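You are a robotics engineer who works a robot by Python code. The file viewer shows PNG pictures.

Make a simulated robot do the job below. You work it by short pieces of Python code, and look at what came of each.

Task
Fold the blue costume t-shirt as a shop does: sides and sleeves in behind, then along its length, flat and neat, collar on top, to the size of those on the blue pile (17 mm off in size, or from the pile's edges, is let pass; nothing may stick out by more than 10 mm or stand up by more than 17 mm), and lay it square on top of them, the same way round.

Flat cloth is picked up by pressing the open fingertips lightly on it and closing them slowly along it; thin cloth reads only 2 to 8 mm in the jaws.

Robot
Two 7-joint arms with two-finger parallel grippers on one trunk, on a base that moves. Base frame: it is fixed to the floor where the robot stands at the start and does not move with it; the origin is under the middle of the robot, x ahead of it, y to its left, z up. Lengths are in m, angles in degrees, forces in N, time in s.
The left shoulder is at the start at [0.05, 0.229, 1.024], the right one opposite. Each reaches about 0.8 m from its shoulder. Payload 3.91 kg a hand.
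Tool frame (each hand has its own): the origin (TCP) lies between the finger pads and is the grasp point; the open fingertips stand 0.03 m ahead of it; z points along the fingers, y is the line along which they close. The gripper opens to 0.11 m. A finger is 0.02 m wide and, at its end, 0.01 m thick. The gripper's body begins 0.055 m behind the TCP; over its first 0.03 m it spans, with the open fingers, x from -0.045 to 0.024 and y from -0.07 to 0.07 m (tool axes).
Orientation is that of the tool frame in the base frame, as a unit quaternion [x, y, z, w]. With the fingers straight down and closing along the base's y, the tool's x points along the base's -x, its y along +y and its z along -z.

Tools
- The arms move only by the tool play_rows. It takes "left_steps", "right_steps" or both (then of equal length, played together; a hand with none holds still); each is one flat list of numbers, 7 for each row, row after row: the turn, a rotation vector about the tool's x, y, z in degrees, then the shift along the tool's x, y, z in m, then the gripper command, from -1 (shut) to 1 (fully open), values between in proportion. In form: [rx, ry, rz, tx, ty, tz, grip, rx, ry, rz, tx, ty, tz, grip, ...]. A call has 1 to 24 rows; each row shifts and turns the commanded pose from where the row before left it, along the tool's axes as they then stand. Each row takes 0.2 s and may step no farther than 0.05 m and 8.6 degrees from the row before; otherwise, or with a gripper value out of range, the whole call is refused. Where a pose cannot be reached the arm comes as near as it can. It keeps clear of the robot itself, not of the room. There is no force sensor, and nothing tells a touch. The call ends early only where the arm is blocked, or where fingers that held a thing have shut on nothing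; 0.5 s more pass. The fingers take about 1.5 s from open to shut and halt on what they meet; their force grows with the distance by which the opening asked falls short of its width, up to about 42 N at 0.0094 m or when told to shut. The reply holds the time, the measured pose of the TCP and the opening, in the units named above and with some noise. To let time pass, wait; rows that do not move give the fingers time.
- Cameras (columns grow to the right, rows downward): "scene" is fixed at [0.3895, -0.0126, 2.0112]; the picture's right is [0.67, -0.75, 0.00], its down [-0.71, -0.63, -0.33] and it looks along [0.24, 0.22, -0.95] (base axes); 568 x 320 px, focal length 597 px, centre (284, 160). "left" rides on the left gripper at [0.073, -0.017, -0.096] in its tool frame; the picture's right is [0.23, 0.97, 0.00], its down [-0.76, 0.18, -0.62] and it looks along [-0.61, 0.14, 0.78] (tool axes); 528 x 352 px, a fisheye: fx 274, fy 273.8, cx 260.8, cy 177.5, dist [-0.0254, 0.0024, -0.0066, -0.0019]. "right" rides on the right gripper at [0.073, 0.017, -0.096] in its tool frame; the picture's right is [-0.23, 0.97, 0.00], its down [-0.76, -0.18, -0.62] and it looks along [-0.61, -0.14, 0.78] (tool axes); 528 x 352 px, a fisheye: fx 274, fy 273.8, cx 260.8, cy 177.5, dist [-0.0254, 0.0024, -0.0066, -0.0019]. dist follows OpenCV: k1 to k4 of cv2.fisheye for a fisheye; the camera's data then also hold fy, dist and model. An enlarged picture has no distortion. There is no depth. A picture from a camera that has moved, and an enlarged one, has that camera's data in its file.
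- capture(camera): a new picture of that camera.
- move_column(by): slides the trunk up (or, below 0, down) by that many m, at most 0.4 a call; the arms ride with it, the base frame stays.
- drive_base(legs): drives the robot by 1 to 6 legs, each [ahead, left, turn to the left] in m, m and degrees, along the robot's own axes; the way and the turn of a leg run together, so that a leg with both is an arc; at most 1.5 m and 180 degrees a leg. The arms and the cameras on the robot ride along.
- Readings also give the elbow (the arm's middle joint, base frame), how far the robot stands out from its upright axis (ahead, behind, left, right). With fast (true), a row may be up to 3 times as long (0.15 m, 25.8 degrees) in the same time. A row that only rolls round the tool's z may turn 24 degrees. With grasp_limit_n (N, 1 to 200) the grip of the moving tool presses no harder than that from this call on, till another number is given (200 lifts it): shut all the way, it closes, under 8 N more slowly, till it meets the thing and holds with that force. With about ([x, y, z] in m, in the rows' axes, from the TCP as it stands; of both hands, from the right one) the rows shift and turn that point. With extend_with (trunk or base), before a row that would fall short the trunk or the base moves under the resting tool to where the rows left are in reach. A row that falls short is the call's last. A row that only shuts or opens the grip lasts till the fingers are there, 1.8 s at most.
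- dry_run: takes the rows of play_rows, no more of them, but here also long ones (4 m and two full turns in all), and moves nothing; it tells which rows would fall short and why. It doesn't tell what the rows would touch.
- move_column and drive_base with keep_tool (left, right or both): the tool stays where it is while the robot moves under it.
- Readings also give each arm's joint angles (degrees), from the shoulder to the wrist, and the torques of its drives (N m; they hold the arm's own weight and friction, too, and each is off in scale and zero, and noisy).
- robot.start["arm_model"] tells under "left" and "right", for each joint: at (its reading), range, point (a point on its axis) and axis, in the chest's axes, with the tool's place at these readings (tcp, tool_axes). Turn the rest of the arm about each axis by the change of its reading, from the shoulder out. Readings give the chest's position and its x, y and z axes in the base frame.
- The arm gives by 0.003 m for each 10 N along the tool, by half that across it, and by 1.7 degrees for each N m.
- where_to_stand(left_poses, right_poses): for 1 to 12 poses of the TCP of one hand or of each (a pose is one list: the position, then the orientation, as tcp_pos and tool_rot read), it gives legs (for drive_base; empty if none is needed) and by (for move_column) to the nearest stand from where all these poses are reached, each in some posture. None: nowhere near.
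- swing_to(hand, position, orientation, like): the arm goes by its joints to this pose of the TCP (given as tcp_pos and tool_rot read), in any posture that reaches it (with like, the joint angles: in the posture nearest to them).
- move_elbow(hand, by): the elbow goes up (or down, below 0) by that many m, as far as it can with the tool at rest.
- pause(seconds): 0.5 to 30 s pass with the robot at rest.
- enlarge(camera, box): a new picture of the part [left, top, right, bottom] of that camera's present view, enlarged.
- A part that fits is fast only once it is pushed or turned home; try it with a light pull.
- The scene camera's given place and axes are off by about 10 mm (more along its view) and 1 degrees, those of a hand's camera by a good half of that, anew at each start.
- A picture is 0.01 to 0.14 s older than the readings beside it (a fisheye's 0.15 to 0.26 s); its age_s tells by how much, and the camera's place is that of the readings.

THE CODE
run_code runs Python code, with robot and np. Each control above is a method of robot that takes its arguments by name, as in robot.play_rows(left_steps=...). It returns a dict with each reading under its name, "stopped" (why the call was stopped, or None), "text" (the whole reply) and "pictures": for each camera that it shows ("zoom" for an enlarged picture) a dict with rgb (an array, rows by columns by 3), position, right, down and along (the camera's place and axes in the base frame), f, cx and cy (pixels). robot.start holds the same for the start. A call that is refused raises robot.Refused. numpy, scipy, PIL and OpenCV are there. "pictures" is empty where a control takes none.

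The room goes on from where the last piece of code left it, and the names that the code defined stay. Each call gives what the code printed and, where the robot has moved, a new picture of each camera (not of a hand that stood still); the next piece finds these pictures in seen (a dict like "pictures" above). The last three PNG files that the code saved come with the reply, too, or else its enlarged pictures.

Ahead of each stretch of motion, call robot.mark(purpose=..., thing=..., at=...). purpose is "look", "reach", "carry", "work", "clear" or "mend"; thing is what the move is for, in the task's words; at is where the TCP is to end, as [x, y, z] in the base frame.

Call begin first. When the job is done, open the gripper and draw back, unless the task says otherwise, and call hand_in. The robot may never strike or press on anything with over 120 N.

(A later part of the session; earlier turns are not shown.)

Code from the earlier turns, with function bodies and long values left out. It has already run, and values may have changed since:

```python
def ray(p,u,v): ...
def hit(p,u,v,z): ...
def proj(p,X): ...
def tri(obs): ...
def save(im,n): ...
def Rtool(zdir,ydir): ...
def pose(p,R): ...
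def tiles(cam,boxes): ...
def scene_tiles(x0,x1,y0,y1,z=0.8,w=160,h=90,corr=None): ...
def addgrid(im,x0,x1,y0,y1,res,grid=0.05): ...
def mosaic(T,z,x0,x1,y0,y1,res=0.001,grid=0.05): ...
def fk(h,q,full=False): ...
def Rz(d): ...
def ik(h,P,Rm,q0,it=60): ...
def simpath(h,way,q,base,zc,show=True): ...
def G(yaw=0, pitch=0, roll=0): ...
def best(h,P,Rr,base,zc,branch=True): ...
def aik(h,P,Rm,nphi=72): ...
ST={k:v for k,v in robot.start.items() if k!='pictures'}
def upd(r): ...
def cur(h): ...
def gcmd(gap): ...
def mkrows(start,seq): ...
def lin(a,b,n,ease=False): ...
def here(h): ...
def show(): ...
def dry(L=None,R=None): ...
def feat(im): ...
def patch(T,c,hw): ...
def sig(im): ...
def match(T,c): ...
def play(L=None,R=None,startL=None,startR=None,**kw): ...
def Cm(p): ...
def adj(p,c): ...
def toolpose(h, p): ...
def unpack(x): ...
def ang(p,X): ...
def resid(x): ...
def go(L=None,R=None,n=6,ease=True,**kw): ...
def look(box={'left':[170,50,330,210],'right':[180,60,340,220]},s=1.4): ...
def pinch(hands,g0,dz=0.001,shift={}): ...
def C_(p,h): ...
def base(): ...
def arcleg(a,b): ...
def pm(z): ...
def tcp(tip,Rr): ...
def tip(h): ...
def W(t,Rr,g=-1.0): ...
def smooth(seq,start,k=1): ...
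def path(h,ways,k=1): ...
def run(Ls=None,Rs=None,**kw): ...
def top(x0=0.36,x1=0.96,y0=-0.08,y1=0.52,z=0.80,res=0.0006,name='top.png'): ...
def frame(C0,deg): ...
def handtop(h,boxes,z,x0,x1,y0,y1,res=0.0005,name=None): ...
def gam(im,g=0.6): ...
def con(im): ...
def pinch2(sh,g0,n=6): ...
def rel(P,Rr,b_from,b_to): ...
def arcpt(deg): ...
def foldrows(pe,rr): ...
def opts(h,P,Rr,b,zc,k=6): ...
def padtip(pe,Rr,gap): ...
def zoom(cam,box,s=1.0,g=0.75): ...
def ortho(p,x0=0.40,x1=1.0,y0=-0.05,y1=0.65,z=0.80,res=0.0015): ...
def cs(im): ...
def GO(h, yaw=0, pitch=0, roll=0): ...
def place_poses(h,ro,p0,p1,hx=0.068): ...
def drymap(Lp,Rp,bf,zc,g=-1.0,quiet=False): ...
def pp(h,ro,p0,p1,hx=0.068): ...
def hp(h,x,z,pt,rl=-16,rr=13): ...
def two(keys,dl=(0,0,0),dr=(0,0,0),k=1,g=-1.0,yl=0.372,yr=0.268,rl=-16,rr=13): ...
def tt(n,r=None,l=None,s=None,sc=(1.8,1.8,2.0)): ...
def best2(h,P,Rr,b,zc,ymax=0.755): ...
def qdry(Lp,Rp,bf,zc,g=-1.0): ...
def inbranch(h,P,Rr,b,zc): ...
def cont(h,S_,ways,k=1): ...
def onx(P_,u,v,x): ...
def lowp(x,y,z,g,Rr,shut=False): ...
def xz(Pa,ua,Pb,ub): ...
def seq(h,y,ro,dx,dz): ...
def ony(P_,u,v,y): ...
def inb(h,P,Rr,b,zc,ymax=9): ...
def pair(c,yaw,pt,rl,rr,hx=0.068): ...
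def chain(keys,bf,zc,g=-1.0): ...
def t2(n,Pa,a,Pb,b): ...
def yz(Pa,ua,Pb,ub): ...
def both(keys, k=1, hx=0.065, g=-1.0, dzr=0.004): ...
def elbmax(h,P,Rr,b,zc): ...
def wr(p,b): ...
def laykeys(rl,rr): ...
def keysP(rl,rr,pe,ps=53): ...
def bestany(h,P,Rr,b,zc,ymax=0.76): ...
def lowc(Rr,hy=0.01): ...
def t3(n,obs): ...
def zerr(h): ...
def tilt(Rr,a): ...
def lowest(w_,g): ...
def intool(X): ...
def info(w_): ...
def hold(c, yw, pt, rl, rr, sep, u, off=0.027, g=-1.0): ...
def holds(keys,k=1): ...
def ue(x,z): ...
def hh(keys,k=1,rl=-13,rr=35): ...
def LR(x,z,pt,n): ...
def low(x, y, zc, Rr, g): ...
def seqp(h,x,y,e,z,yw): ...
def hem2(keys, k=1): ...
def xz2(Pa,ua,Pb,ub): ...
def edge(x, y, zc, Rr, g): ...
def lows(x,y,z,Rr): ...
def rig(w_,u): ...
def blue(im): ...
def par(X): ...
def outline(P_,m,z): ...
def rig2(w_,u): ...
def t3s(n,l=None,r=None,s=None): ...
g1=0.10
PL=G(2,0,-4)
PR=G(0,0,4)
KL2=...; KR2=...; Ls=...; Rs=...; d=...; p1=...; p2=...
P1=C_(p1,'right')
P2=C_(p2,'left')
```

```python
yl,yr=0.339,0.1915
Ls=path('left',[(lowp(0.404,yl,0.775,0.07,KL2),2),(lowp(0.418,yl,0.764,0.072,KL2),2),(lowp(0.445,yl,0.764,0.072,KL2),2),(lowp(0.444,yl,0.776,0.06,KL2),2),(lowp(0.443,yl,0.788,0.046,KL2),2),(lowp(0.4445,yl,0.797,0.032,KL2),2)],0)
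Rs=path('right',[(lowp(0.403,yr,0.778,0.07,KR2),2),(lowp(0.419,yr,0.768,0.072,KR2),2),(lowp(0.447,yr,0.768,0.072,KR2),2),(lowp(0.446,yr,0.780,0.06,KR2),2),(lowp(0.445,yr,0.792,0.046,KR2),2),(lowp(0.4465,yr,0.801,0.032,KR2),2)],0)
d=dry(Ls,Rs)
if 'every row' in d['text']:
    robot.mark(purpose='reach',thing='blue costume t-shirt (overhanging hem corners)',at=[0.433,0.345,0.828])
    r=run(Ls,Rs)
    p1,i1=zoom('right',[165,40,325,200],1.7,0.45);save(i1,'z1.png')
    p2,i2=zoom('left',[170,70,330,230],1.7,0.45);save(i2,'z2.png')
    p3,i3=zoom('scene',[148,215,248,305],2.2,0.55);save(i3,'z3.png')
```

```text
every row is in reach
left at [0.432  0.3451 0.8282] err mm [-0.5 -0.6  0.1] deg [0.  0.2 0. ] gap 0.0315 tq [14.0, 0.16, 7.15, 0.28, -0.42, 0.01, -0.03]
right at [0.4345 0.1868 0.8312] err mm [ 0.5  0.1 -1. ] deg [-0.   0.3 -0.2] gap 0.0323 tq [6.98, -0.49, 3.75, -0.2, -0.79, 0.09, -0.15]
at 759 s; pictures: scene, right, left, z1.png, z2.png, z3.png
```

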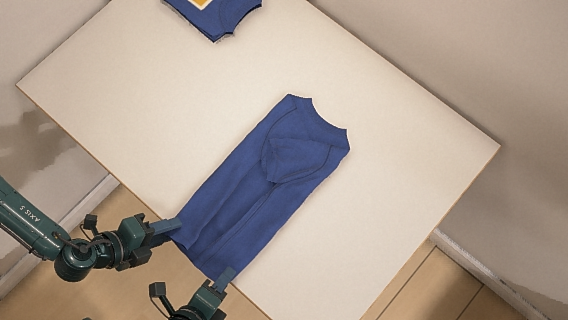

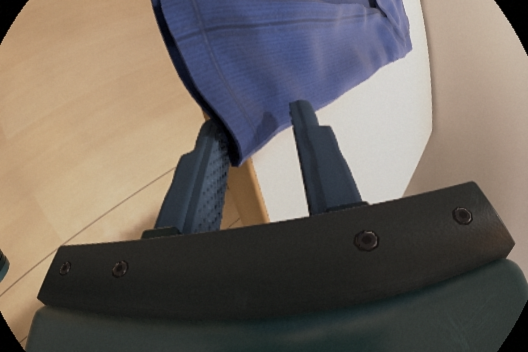

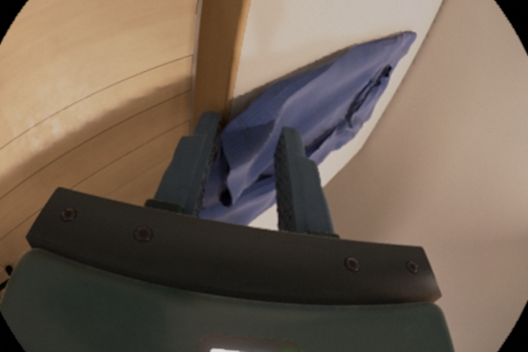

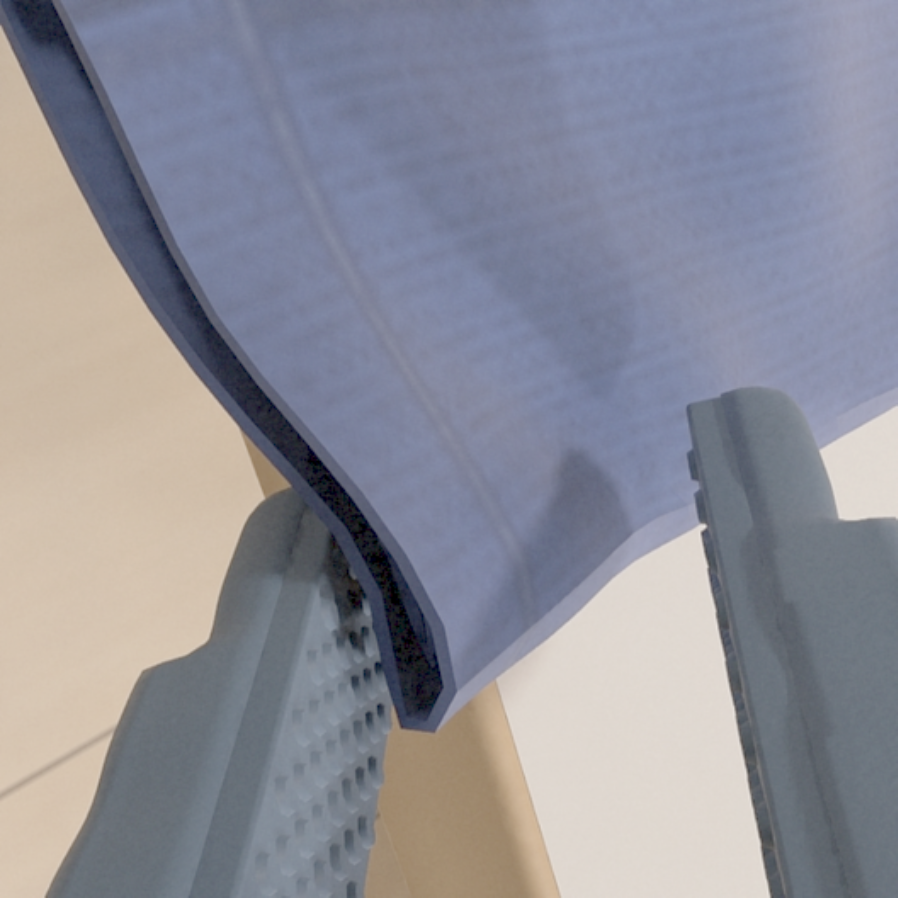

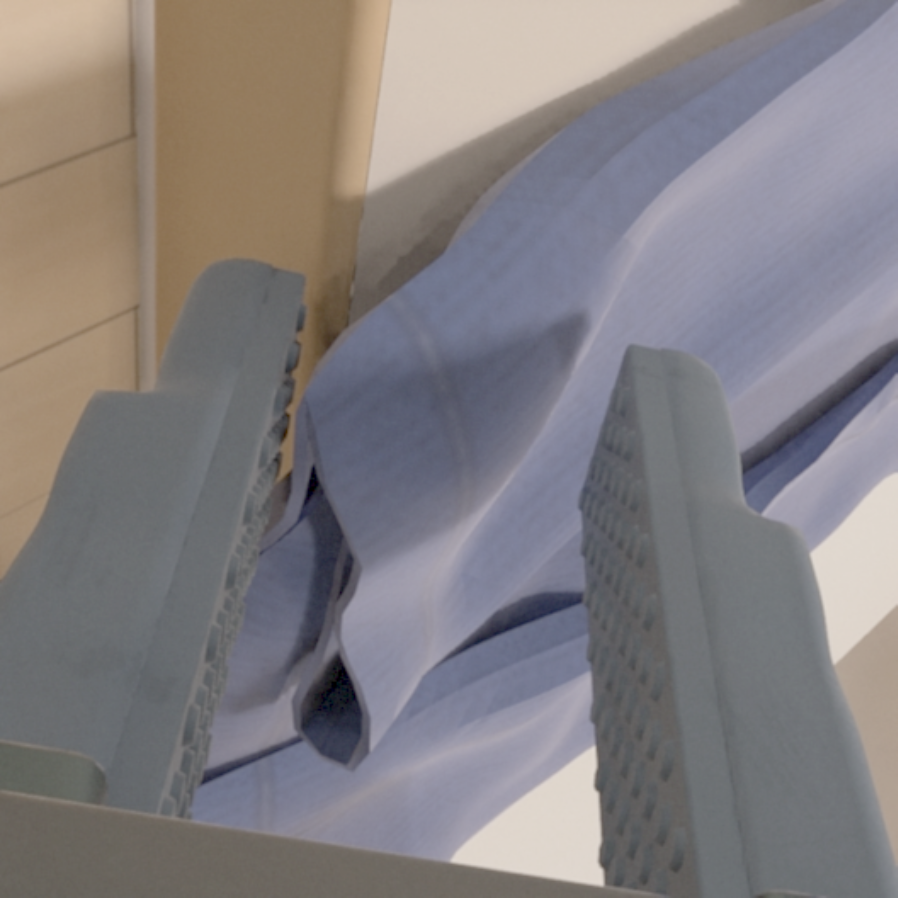

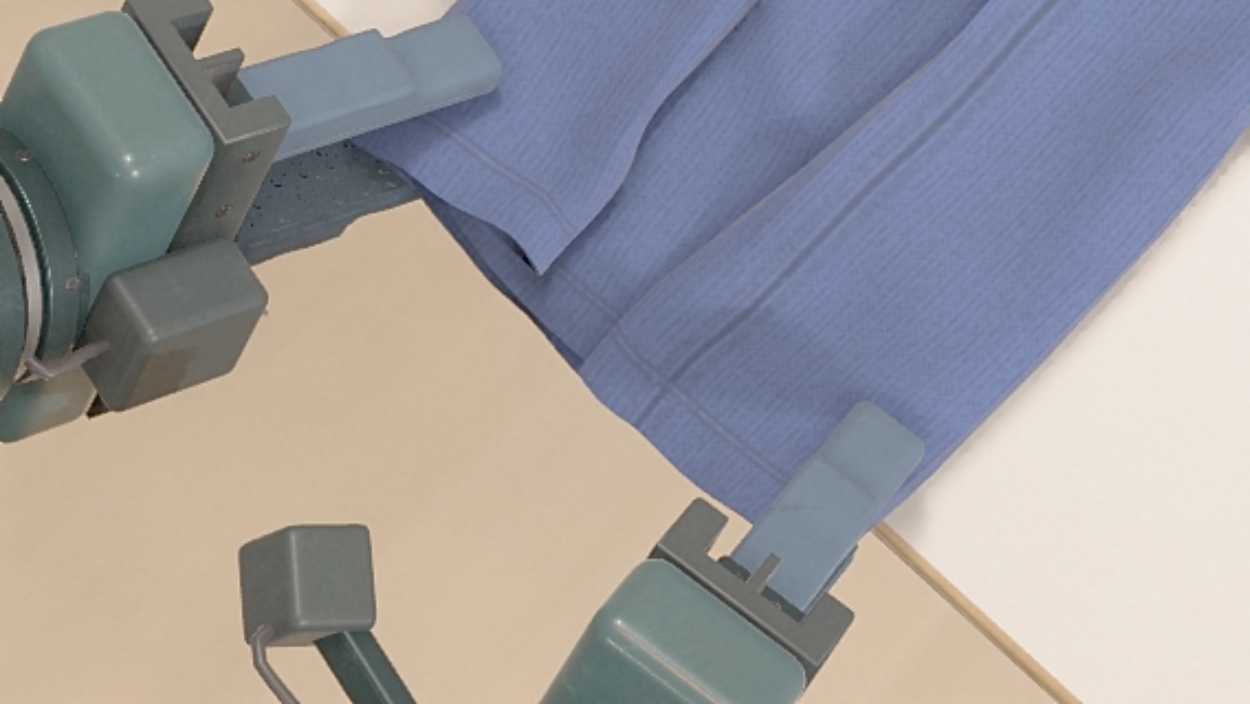

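```python
Ls=path('left',[(lowp(0.446,yl-0.001,0.801,0.014,KL2),3),(lowp(0.4465,yl-0.001,0.804,0.004,KL2,True),1),(lowp(0.4465,yl-0.001,0.804,0.004,KL2,True),1)],0)
Rs=path('right',[(lowp(0.448,yr,0.805,0.014,KR2),3),(lowp(0.448,yr,0.808,0.004,KR2,True),1),(lowp(0.448,yr,0.808,0.004,KR2,True),1)],0)
robot.mark(purpose='reach',thing='blue costume t-shirt (hem corners)',at=[0.425,0.345,0.824])
r=run(Ls,Rs);print(tip('left'),tip('right'))
p1,i1=zoom('right',[165,30,325,200],1.7,0.45);save(i1,'z1.png')
p2,i2=zoom('left',[170,70,320,230],1.7,0.45);save(i2,'z2.png')
T=top(0.38,0.92,0.08,0.48,0.803,0.0005)
```

```text
left at [0.4248 0.3445 0.8251] err mm [-0.7 -0.5  0.7] deg [ 0.1  0.  -0.1] gap 0.0038 tq [12.93, 0.06, 6.6, 0.37, -0.3, 0.03, -0.02]
right at [0.4264 0.1862 0.8276] err mm [-0.1 -0.8 -0.9] deg [-0.1  0.1 -0.1] gap 0.0049 tq [6.75, 0.59, 3.35, 0.29, -0.66, 0.07, -0.15]
[0.44703613 0.33747483 0.8062267 ] [0.44915992 0.19055139 0.80854609]
at 760 s; pictures: scene, right, left, z1.png, z2.png, top.png
```

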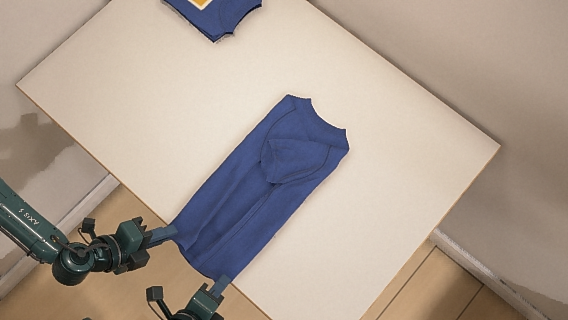

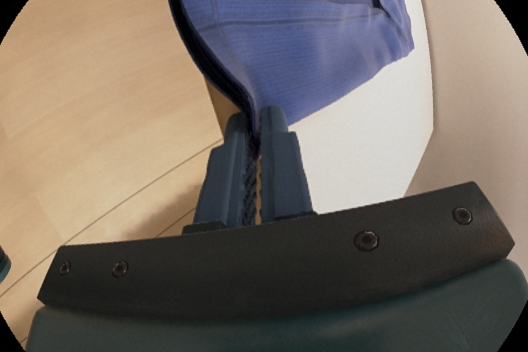

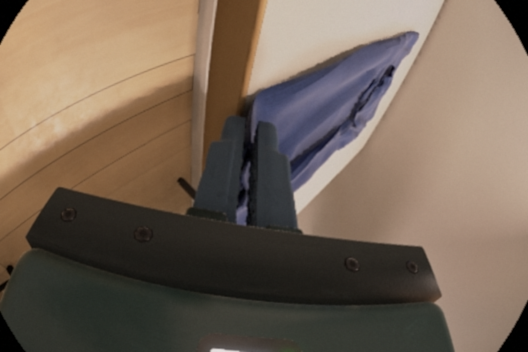

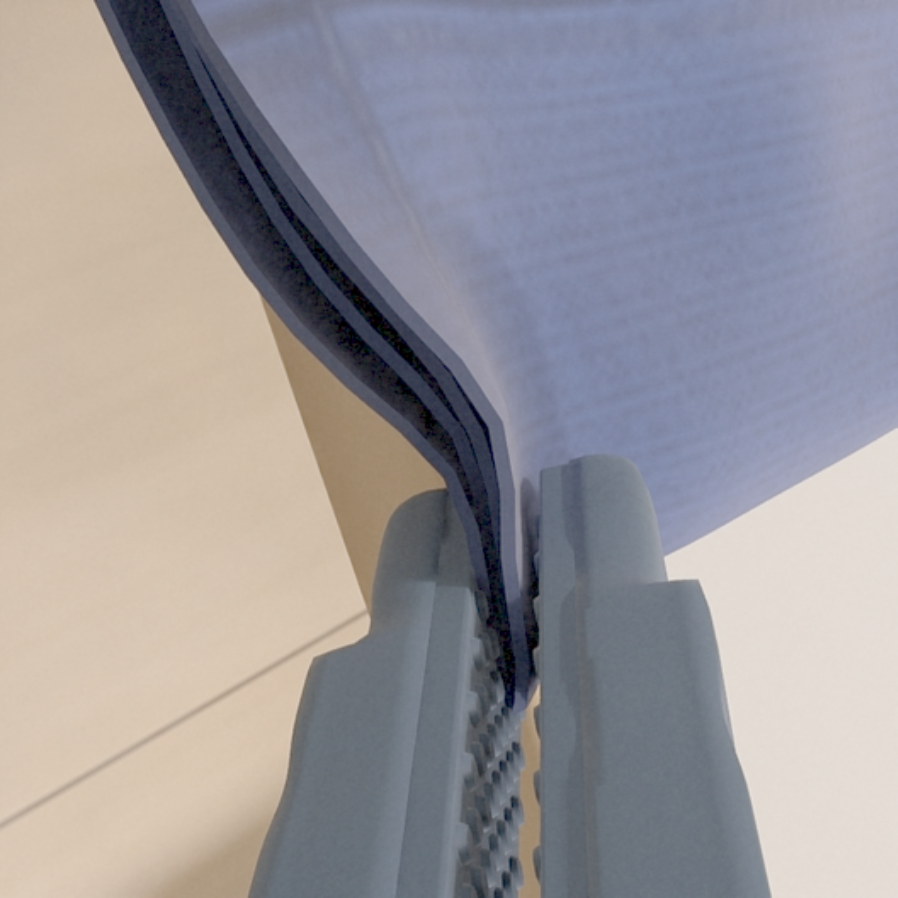

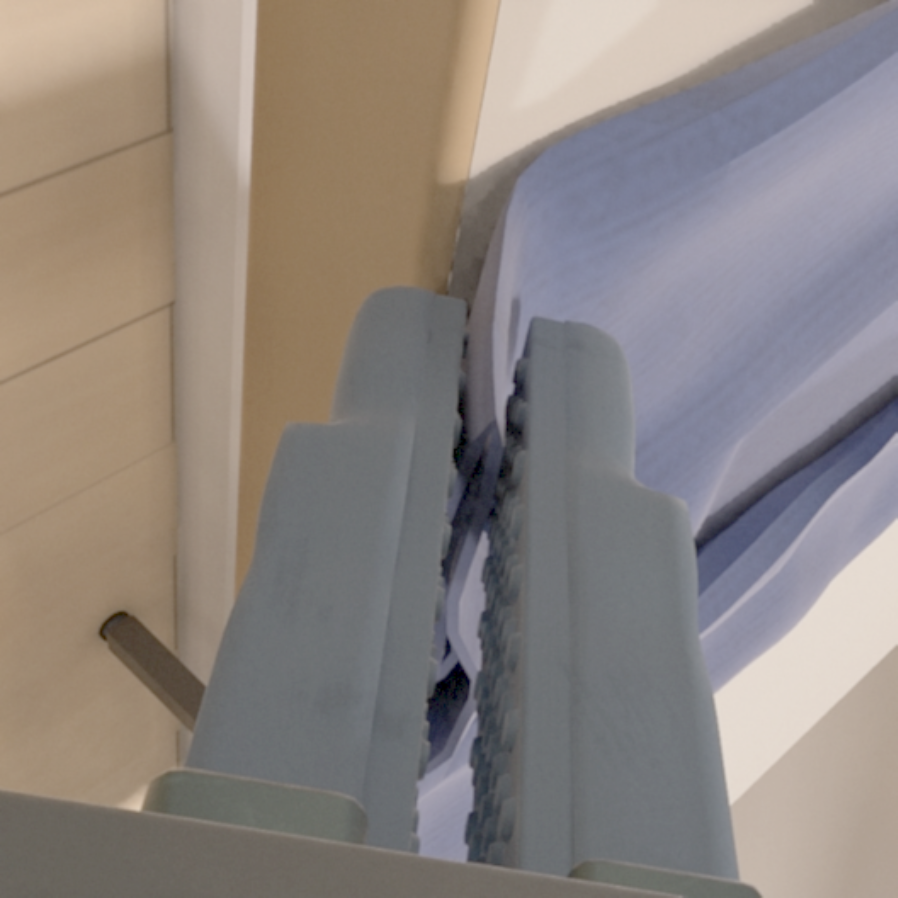

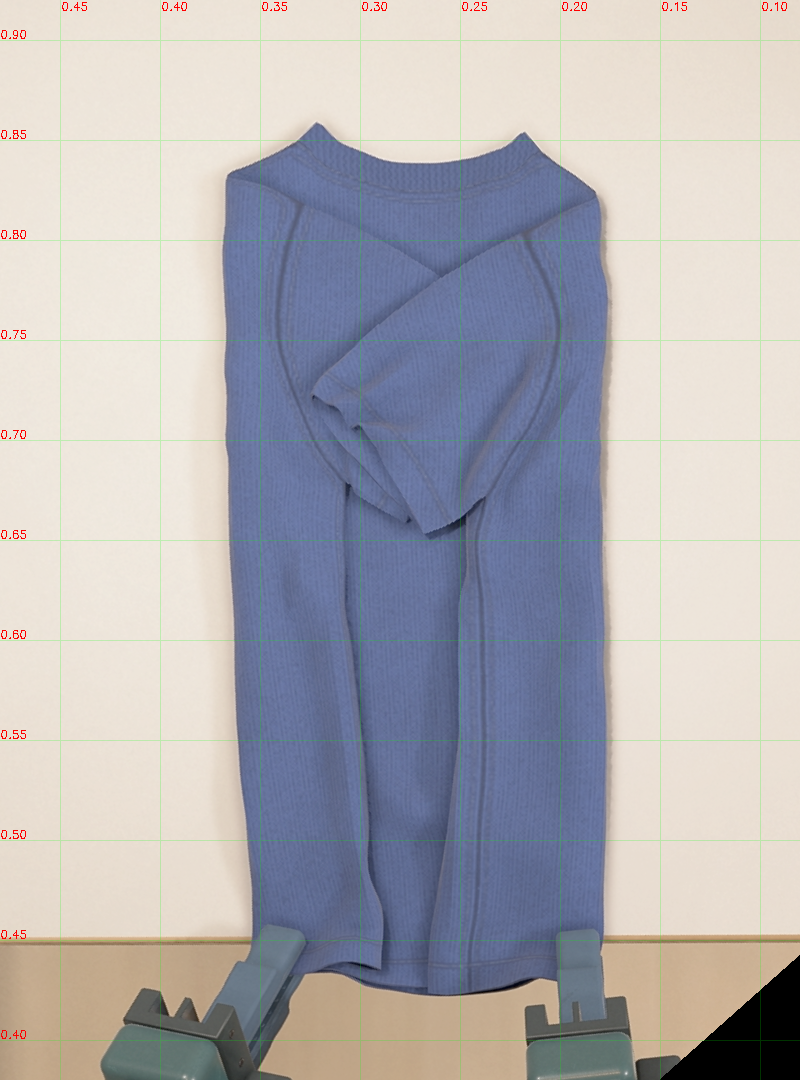

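```python
def hem3(keys,k=1):
    Lw=[];Rw=[]
    for x,z,pt,n in keys:
        u=(x-0.447)/0.362
        Lw.append((W([x-0.0015*u,0.3378+0.005*u,z],G(-2+2*u,pt,-12)),n));Rw.append((W([x+0.002+0.0025*u,0.1912+0.005*u,z+0.004],G(-2+2*u,pt,10)),n))
    return path('left',Lw,k),path('right',Rw,k)
Ls,Rs=hem3([(0.457,0.836,42,2),(0.490,0.883,30,2),(0.535,0.932,20,2),(0.582,0.968,15,2),(0.622,0.984,14,3)])
d=dry(Ls,Rs)
if 'every row' in d['text']:
    robot.mark(purpose='work',thing='blue costume t-shirt (fold along its length)',at=[0.614,0.346,1.012])
    r=run(Ls,Rs)
    if not r['stopped'] and min(ST['left_finger_gap'],ST['right_finger_gap'])>0.002:
        r=upd(robot.move_column(by=0.10,keep_tool='both'));CMD={}
        r=upd(robot.drive_base(legs=[arcleg(base(),(0.262,0.267,0))],keep_tool='both'))
    show();print(tip('left'),tip('right'))
    T=top(0.42,0.92,0.04,0.48,0.80,0.0005)
    look({'left':[170,0,450,230],'right':[180,0,460,220]},1.4)
```

```text
every row is in reach
left at [0.6134 0.346  1.0122] err mm [-0.9 -0.6 -0.3] deg [-0.1 -0.  -0.1] gap 0.0038 tq [21.21, 1.49, 3.22, -0.5, 0.1, 0.41, 0.04]
right at [0.6178 0.1882 1.016 ] err mm [-0.2 -0.3 -0.7] deg [-0.2 -0.4  0.1] gap 0.0038 tq [11.07, 1.06, 0.97, -1.48, 0.3, -0.21, -0.18]
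left [0.6109, 0.3462, 1.0122] [0.714, 0.683, 0.01, 0.158] gap 0.0038 q [113.2, 40.9, -99.7, 131.5, 93.4, -70.5, -1.4] tq [12.37, 0.27, 6.36, -1.31, -0.01, 0.23, -0.02] elb [0.5381, 0.6841, 1.224]
right [0.6154, 0.1878, 1.0157] [0.699, 0.699, 0.148, 0.027] gap 0.0038 q [117.1, 38.5, -102.8, 130.3, -85.5, 70.3, 1.5] tq [5.72, -0.8, 3.05, -1.7, -0.16, -0.18, -0.2] elb [0.5379, -0.1401, 1.2419]
base [0.2634, 0.2644, 0.0] chest [0.2595, 0.2669, 1.1295] out [0.4, 0.3, 0.48, 0.47] t 772.3
[0.61779394 0.33984965 0.98370181] [0.62274071 0.19287558 0.9870582 ]
at 772 s; pictures: scene, right, left, top.png, look.png
```

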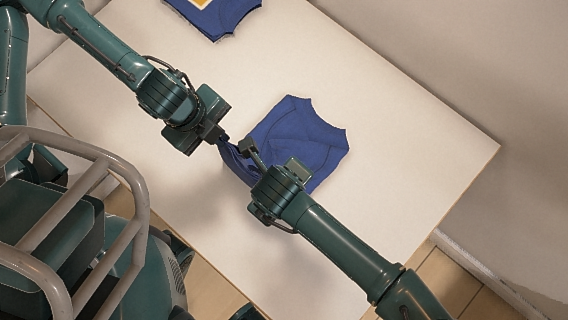

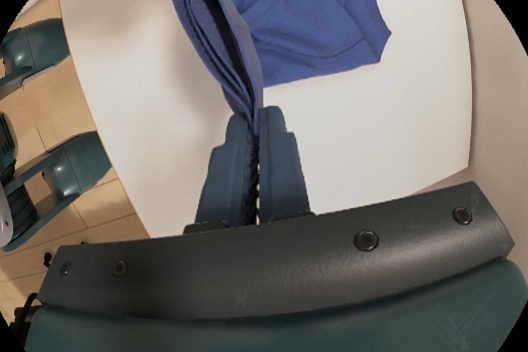

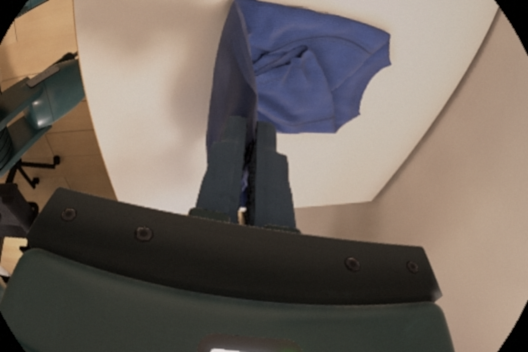

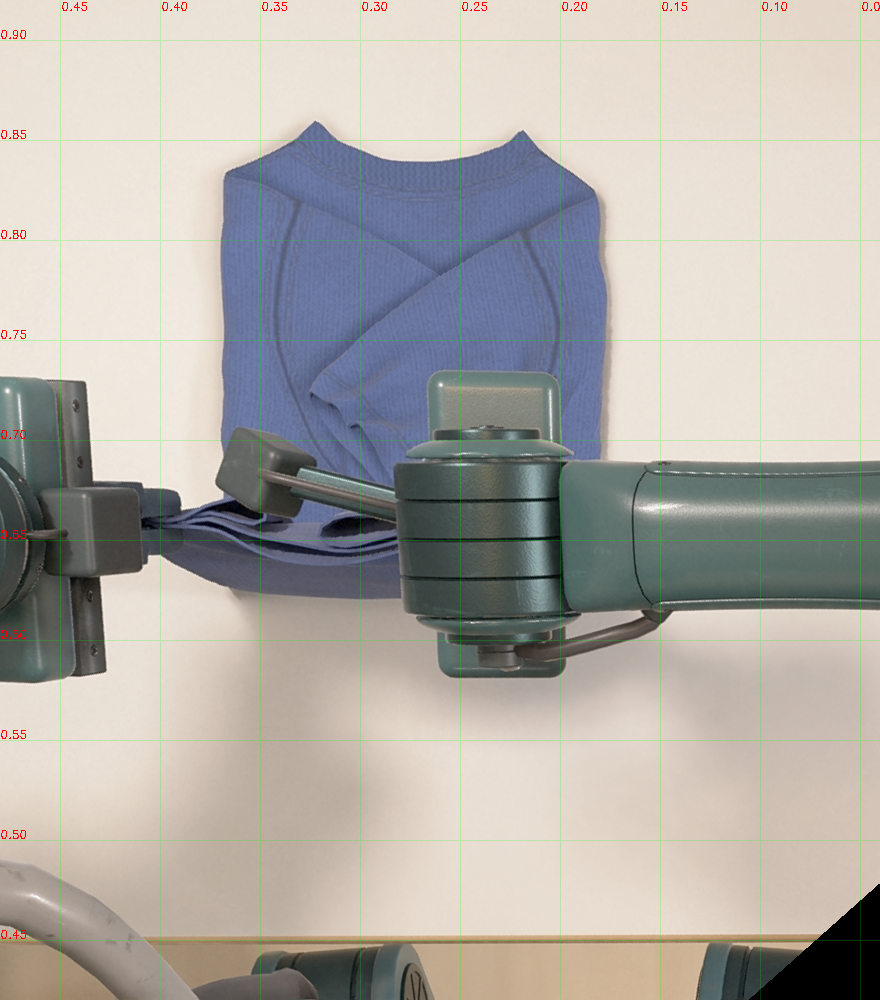

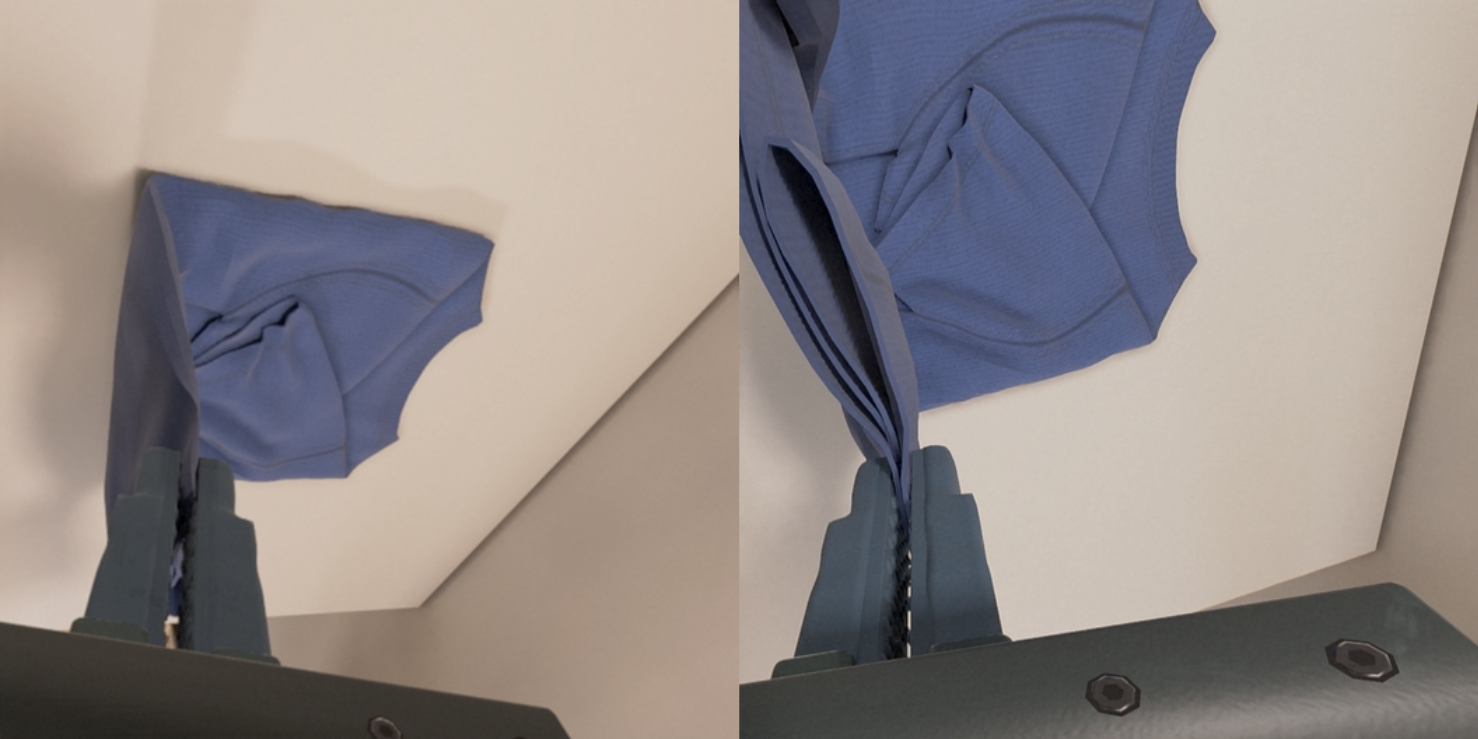

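```python
Ls,Rs=hem3([(0.683,0.973,-2,3),(0.733,0.946,-15,3),(0.770,0.906,-23,3),(0.790,0.870,-27,2),(0.800,0.843,-29,2)])
d=dry(Ls,Rs)
if 'every row' in d['text']:
    robot.mark(purpose='work',thing='blue costume t-shirt (fold along its length)',at=[0.823,0.349,0.846])
    r=run(Ls,Rs);show()
    T=top(0.55,0.92,0.06,0.48,0.807,0.00045)
    look({'left':[20,0,330,230],'right':[40,0,340,220]},1.4)
```

```text
right hand would fall short: row 13 (row 13: the arm is stretched; short by 0.01 m and 1.0 degrees; the last pose is in reach with the trunk moved by -0.05 m; with extend_with the robot looks for a place from which the rows are in reach)
at 772 s; pictures: scene
```

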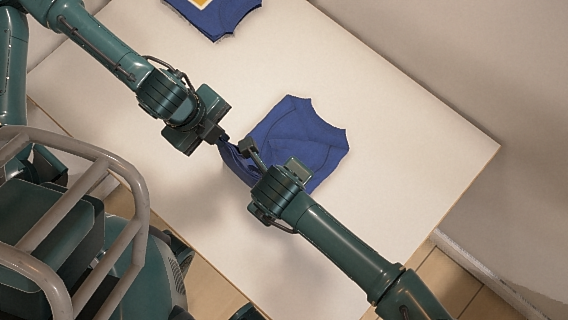

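```python
Ls,Rs=hem3([(0.683,0.973,-2,3),(0.733,0.946,-14,3),(0.770,0.906,-20,3),(0.790,0.870,-22,2),(0.800,0.843,-22,2)])
d=dry(Ls,Rs)
if 'every row' in d['text']:
    robot.mark(purpose='work',thing='blue costume t-shirt (fold along its length)',at=[0.82,0.349,0.848])
    r=run(Ls,Rs);show()
    T=top(0.55,0.92,0.06,0.48,0.807,0.00045)
    look({'left':[20,0,330,230],'right':[40,0,340,220]},1.4)
```

```text
every row is in reach
left at [0.8096 0.3482 0.8699] err mm [ 0.1 -0.7 -0.3] deg [ 0.2 -0.2 -0.2] gap 0.0038 tq [20.89, 0.78, 4.83, -0.43, 0.36, -0.32, 0.06]
right at [0.8153 0.1903 0.8743] err mm [-0.2 -0.6 -0.1] deg [ 0.  -0.2  0.2] gap 0.0038 tq [11.21, -0.12, 1.67, -0.26, 0.58, 0.14, -0.18]
left [0.8096, 0.3482, 0.8699] [0.678, 0.704, -0.204, -0.062] gap 0.0038 q [85.9, 8.9, -102.8, 40.9, 118.9, -90.7, -58.3] tq [20.89, 0.78, 4.83, -0.43, 0.36, -0.32, 0.06] elb [0.618, 0.525, 1.1021]
right [0.8153, 0.1903, 0.8743] [0.702, 0.681, -0.073, -0.194] gap 0.0038 q [86.5, 5.2, -104.9, 35.3, -60.1, 92.6, -60.2] tq [11.21, -0.12, 1.67, -0.26, 0.58, 0.14, -0.18] elb [0.6189, 0.029, 1.104]
base [0.2635, 0.2644, 0.0] chest [0.2596, 0.2667, 1.1282] out [0.68, 0.3, 0.33, 0.3] t 775.6
at 776 s; pictures: scene, right, left, top.png, look.png
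```

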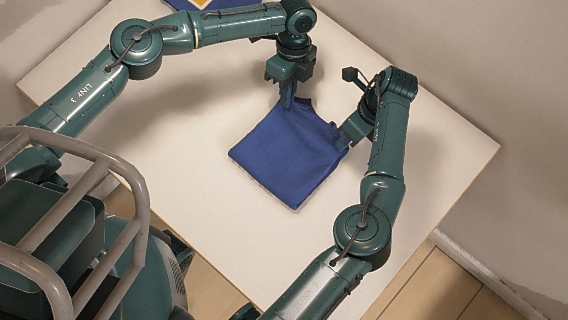

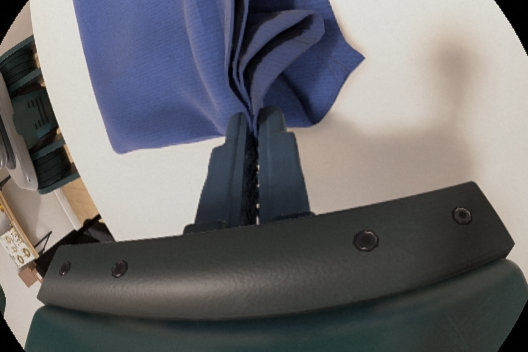

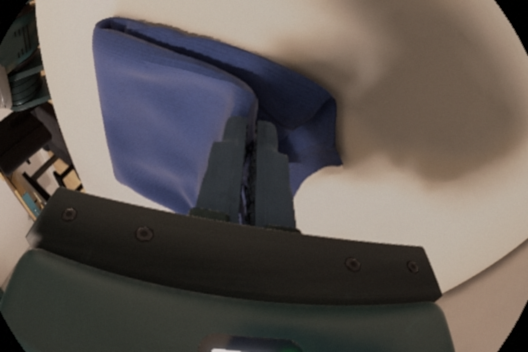

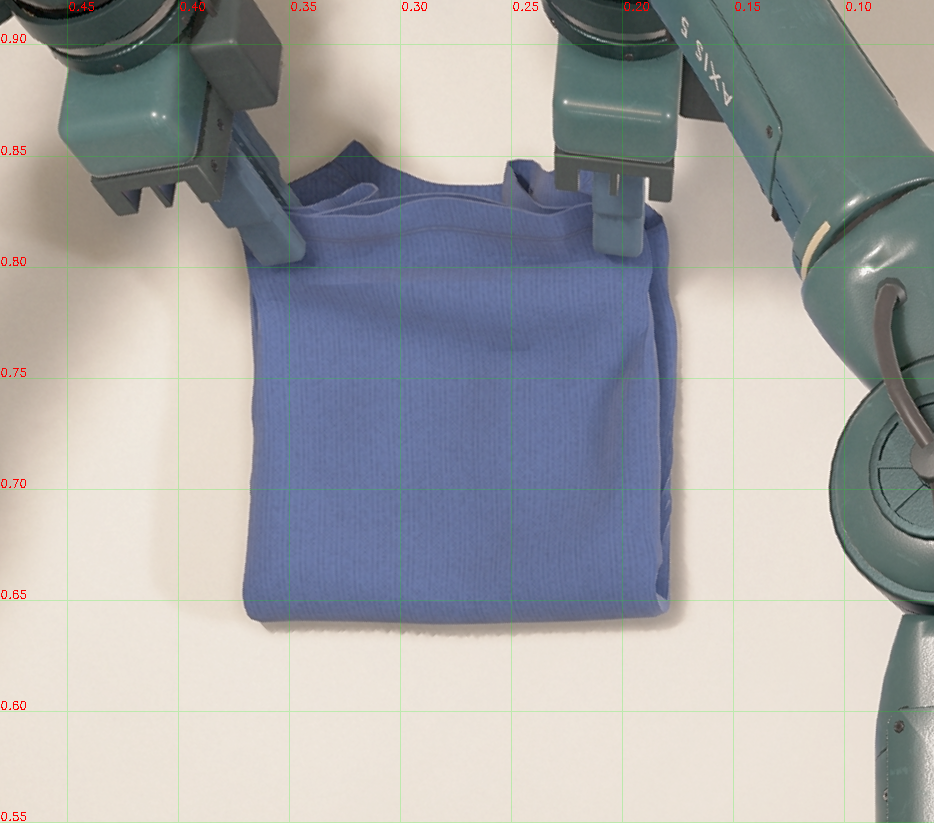

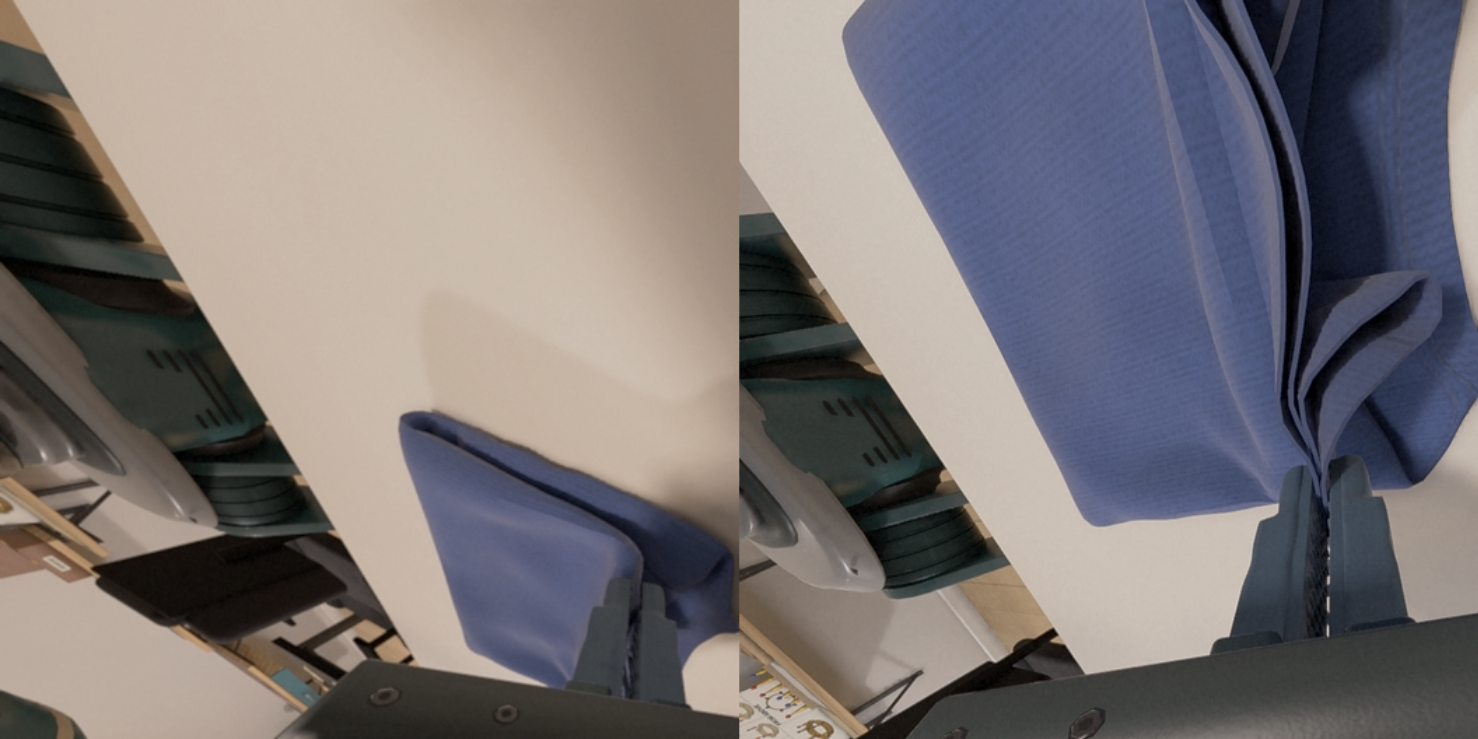

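```python
p2,i2=zoom('left',[80,0,350,180],2.0,0.5);save(i2,'z2.png')
p1,i1=zoom('right',[90,0,370,180],2.0,0.5);save(i1,'z1.png')
P1=C_(p1,'right');P2=C_(p2,'left');print(tip('left'),tip('right'))
```

```text
[0.79869069 0.34210983 0.84262553] [0.80429323 0.19549094 0.84687911]
at 776 s; pictures: z2.png, z1.png
```

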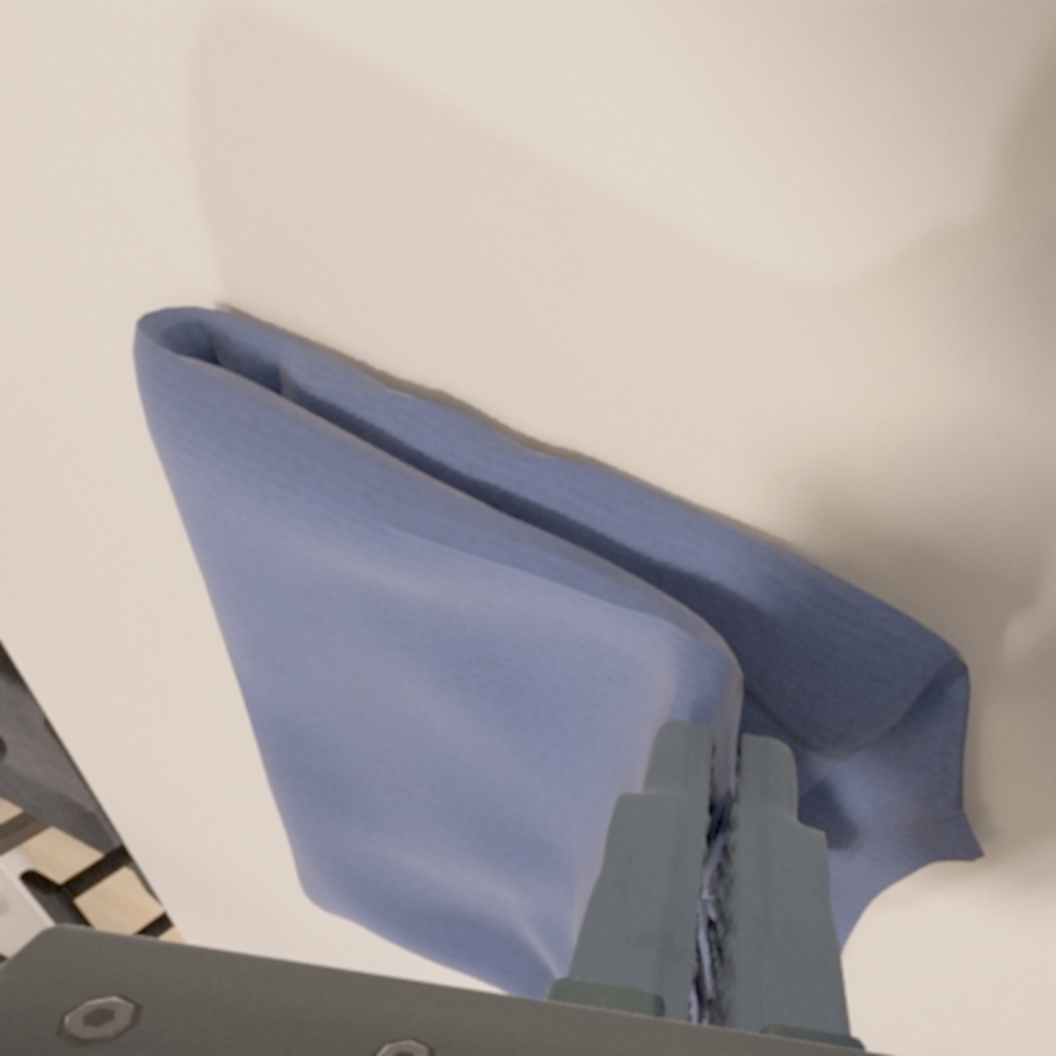

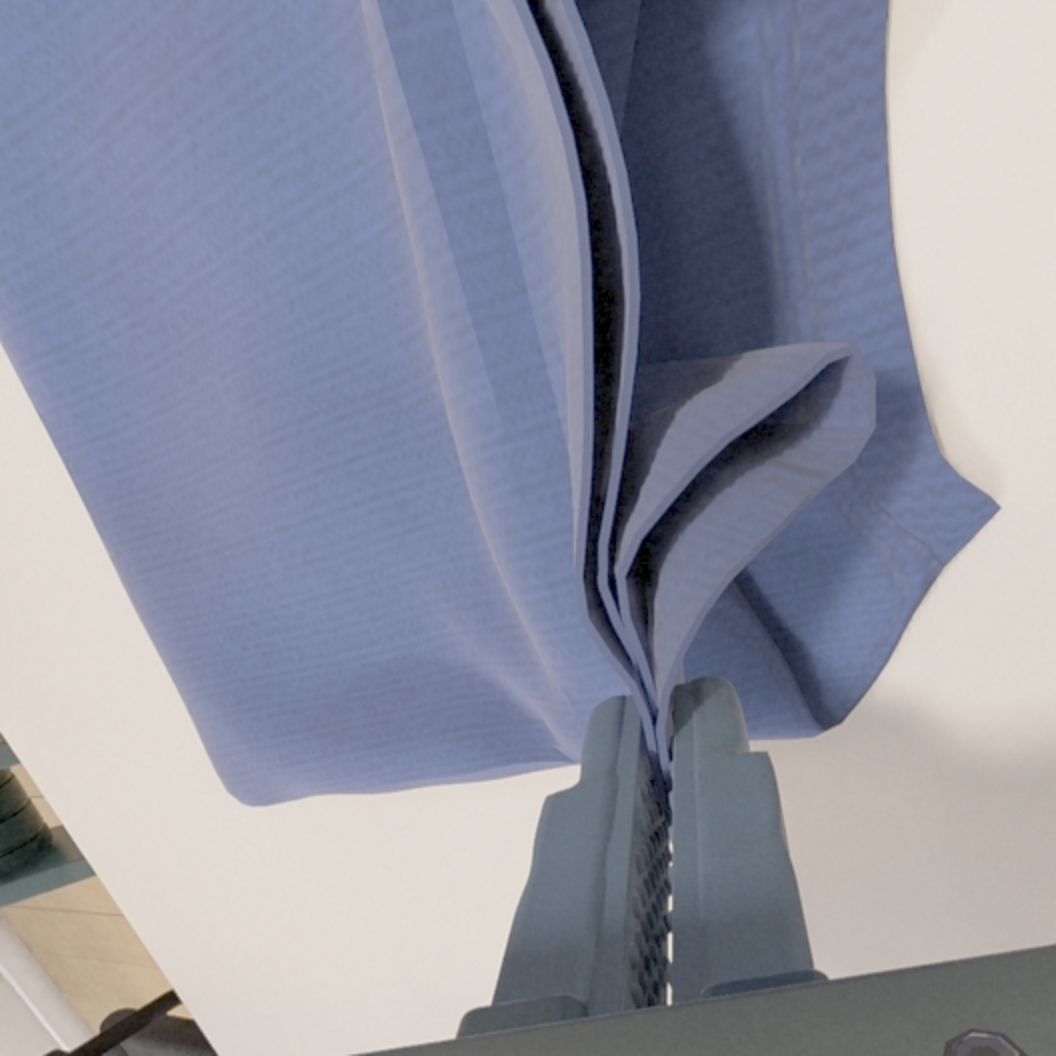

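```python
pts=[((215,308),0.367),((170,310),0.367),((140,322),0.367),((150,340),0.367),((200,360),0.367),((300,405),0.366),((420,472),0.364),((560,535),0.362),((670,598),0.359),((725,645),0.356),((742,680),0.354),((735,740),0.352)]
Q=np.array([ony(P2,u/2,v/2,y) for (u,v),y in pts]);print(Q);print('len',np.linalg.norm(np.diff(Q,axis=0),axis=1).sum())
for u,v in [(215,308),(400,390),(600,465),(800,555),(968,668)]: print(hit(P2,u/2,v/2,0.799).round(4))
print('tipL',hit(P2,985/2,855/2,0.798).round(4),'tipR',hit(P1,1000/2,508/2,0.798).round(4),'shR',hit(P1,840/2,728/2,0.80).round(4))
```

```text
[[0.6444 0.367  0.8038]
 [0.6419 0.367  0.8129]
 [0.645  0.367  0.8225]
 [0.6531 0.367  0.8272]
 [0.6648 0.367  0.8261]
 [0.6876 0.366  0.824 ]
 [0.7172 0.364  0.8245]
 [0.7477 0.362  0.8205]
 [0.7732 0.359  0.8196]
 [0.7876 0.356  0.8218]
 [0.7945 0.354  0.8272]
 [0.8006 0.352  0.8421]]
len 0.18983355428984947
[0.6382 0.3646 0.799 ]
[0.6907 0.365  0.799 ]
[0.7431 0.3681 0.799 ]
[0.7914 0.3681 0.799 ]
[0.833  0.3608 0.799 ]
tipL [0.8582 0.3171 0.798 ] tipR [0.8558 0.2173 0.798 ] shR [0.8218 0.1779 0.8   ]
at 776 s; pictures: none, as the robot has not moved
```

```python
AL=G(0,-22,-12);AR=G(0,-22,10)
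Ls=path('left',[(W([0.806,0.3425,0.822],AL),4)],0)
Rs=path('right',[(W([0.811,0.1955,0.826],AR),4)],0)
BL=G(0,-10,-12);BR=G(0,-10,10);g38=gcmd(0.038)
Ls=cont('left',Ls,[(W([0.806,0.3425,0.822],AL),1),(W([0.822,0.3425,0.8225],BL,g38),4)],0)
Rs=cont('right',Rs,[(W([0.811,0.1955,0.826],AR),1),(W([0.827,0.1955,0.8265],BR,g38),4)],0)
d=dry(Ls,Rs)
if 'every row' in d['text']:
    r=run(Ls,Rs)
    T=top(0.58,0.92,0.08,0.46,0.81,0.0004)
    p2,i2=zoom('left',[80,0,370,200],1.8,0.5);save(i2,'z2.png')
    p1,i1=zoom('right',[90,0,370,190],1.8,0.5);save(i1,'z1.png')
```

```text
every row is in reach
left at [0.8281 0.3488 0.8507] err mm [ 1.   0.1 -0.7] deg [ 0.1  0.1 -0.2] gap 0.038 tq [19.92, 0.87, 6.11, -0.24, 0.32, -0.03, 0.03]
right at [0.8324 0.1892 0.8552] err mm [ 0.3 -1.1 -0.4] deg [ 0.   0.  -0.2] gap 0.0376 tq [11.1, 0.0, 2.74, -0.7, 0.54, -0.01, -0.19]
at 779 s; pictures: scene, right, left, top.png, z2.png, z1.png
```

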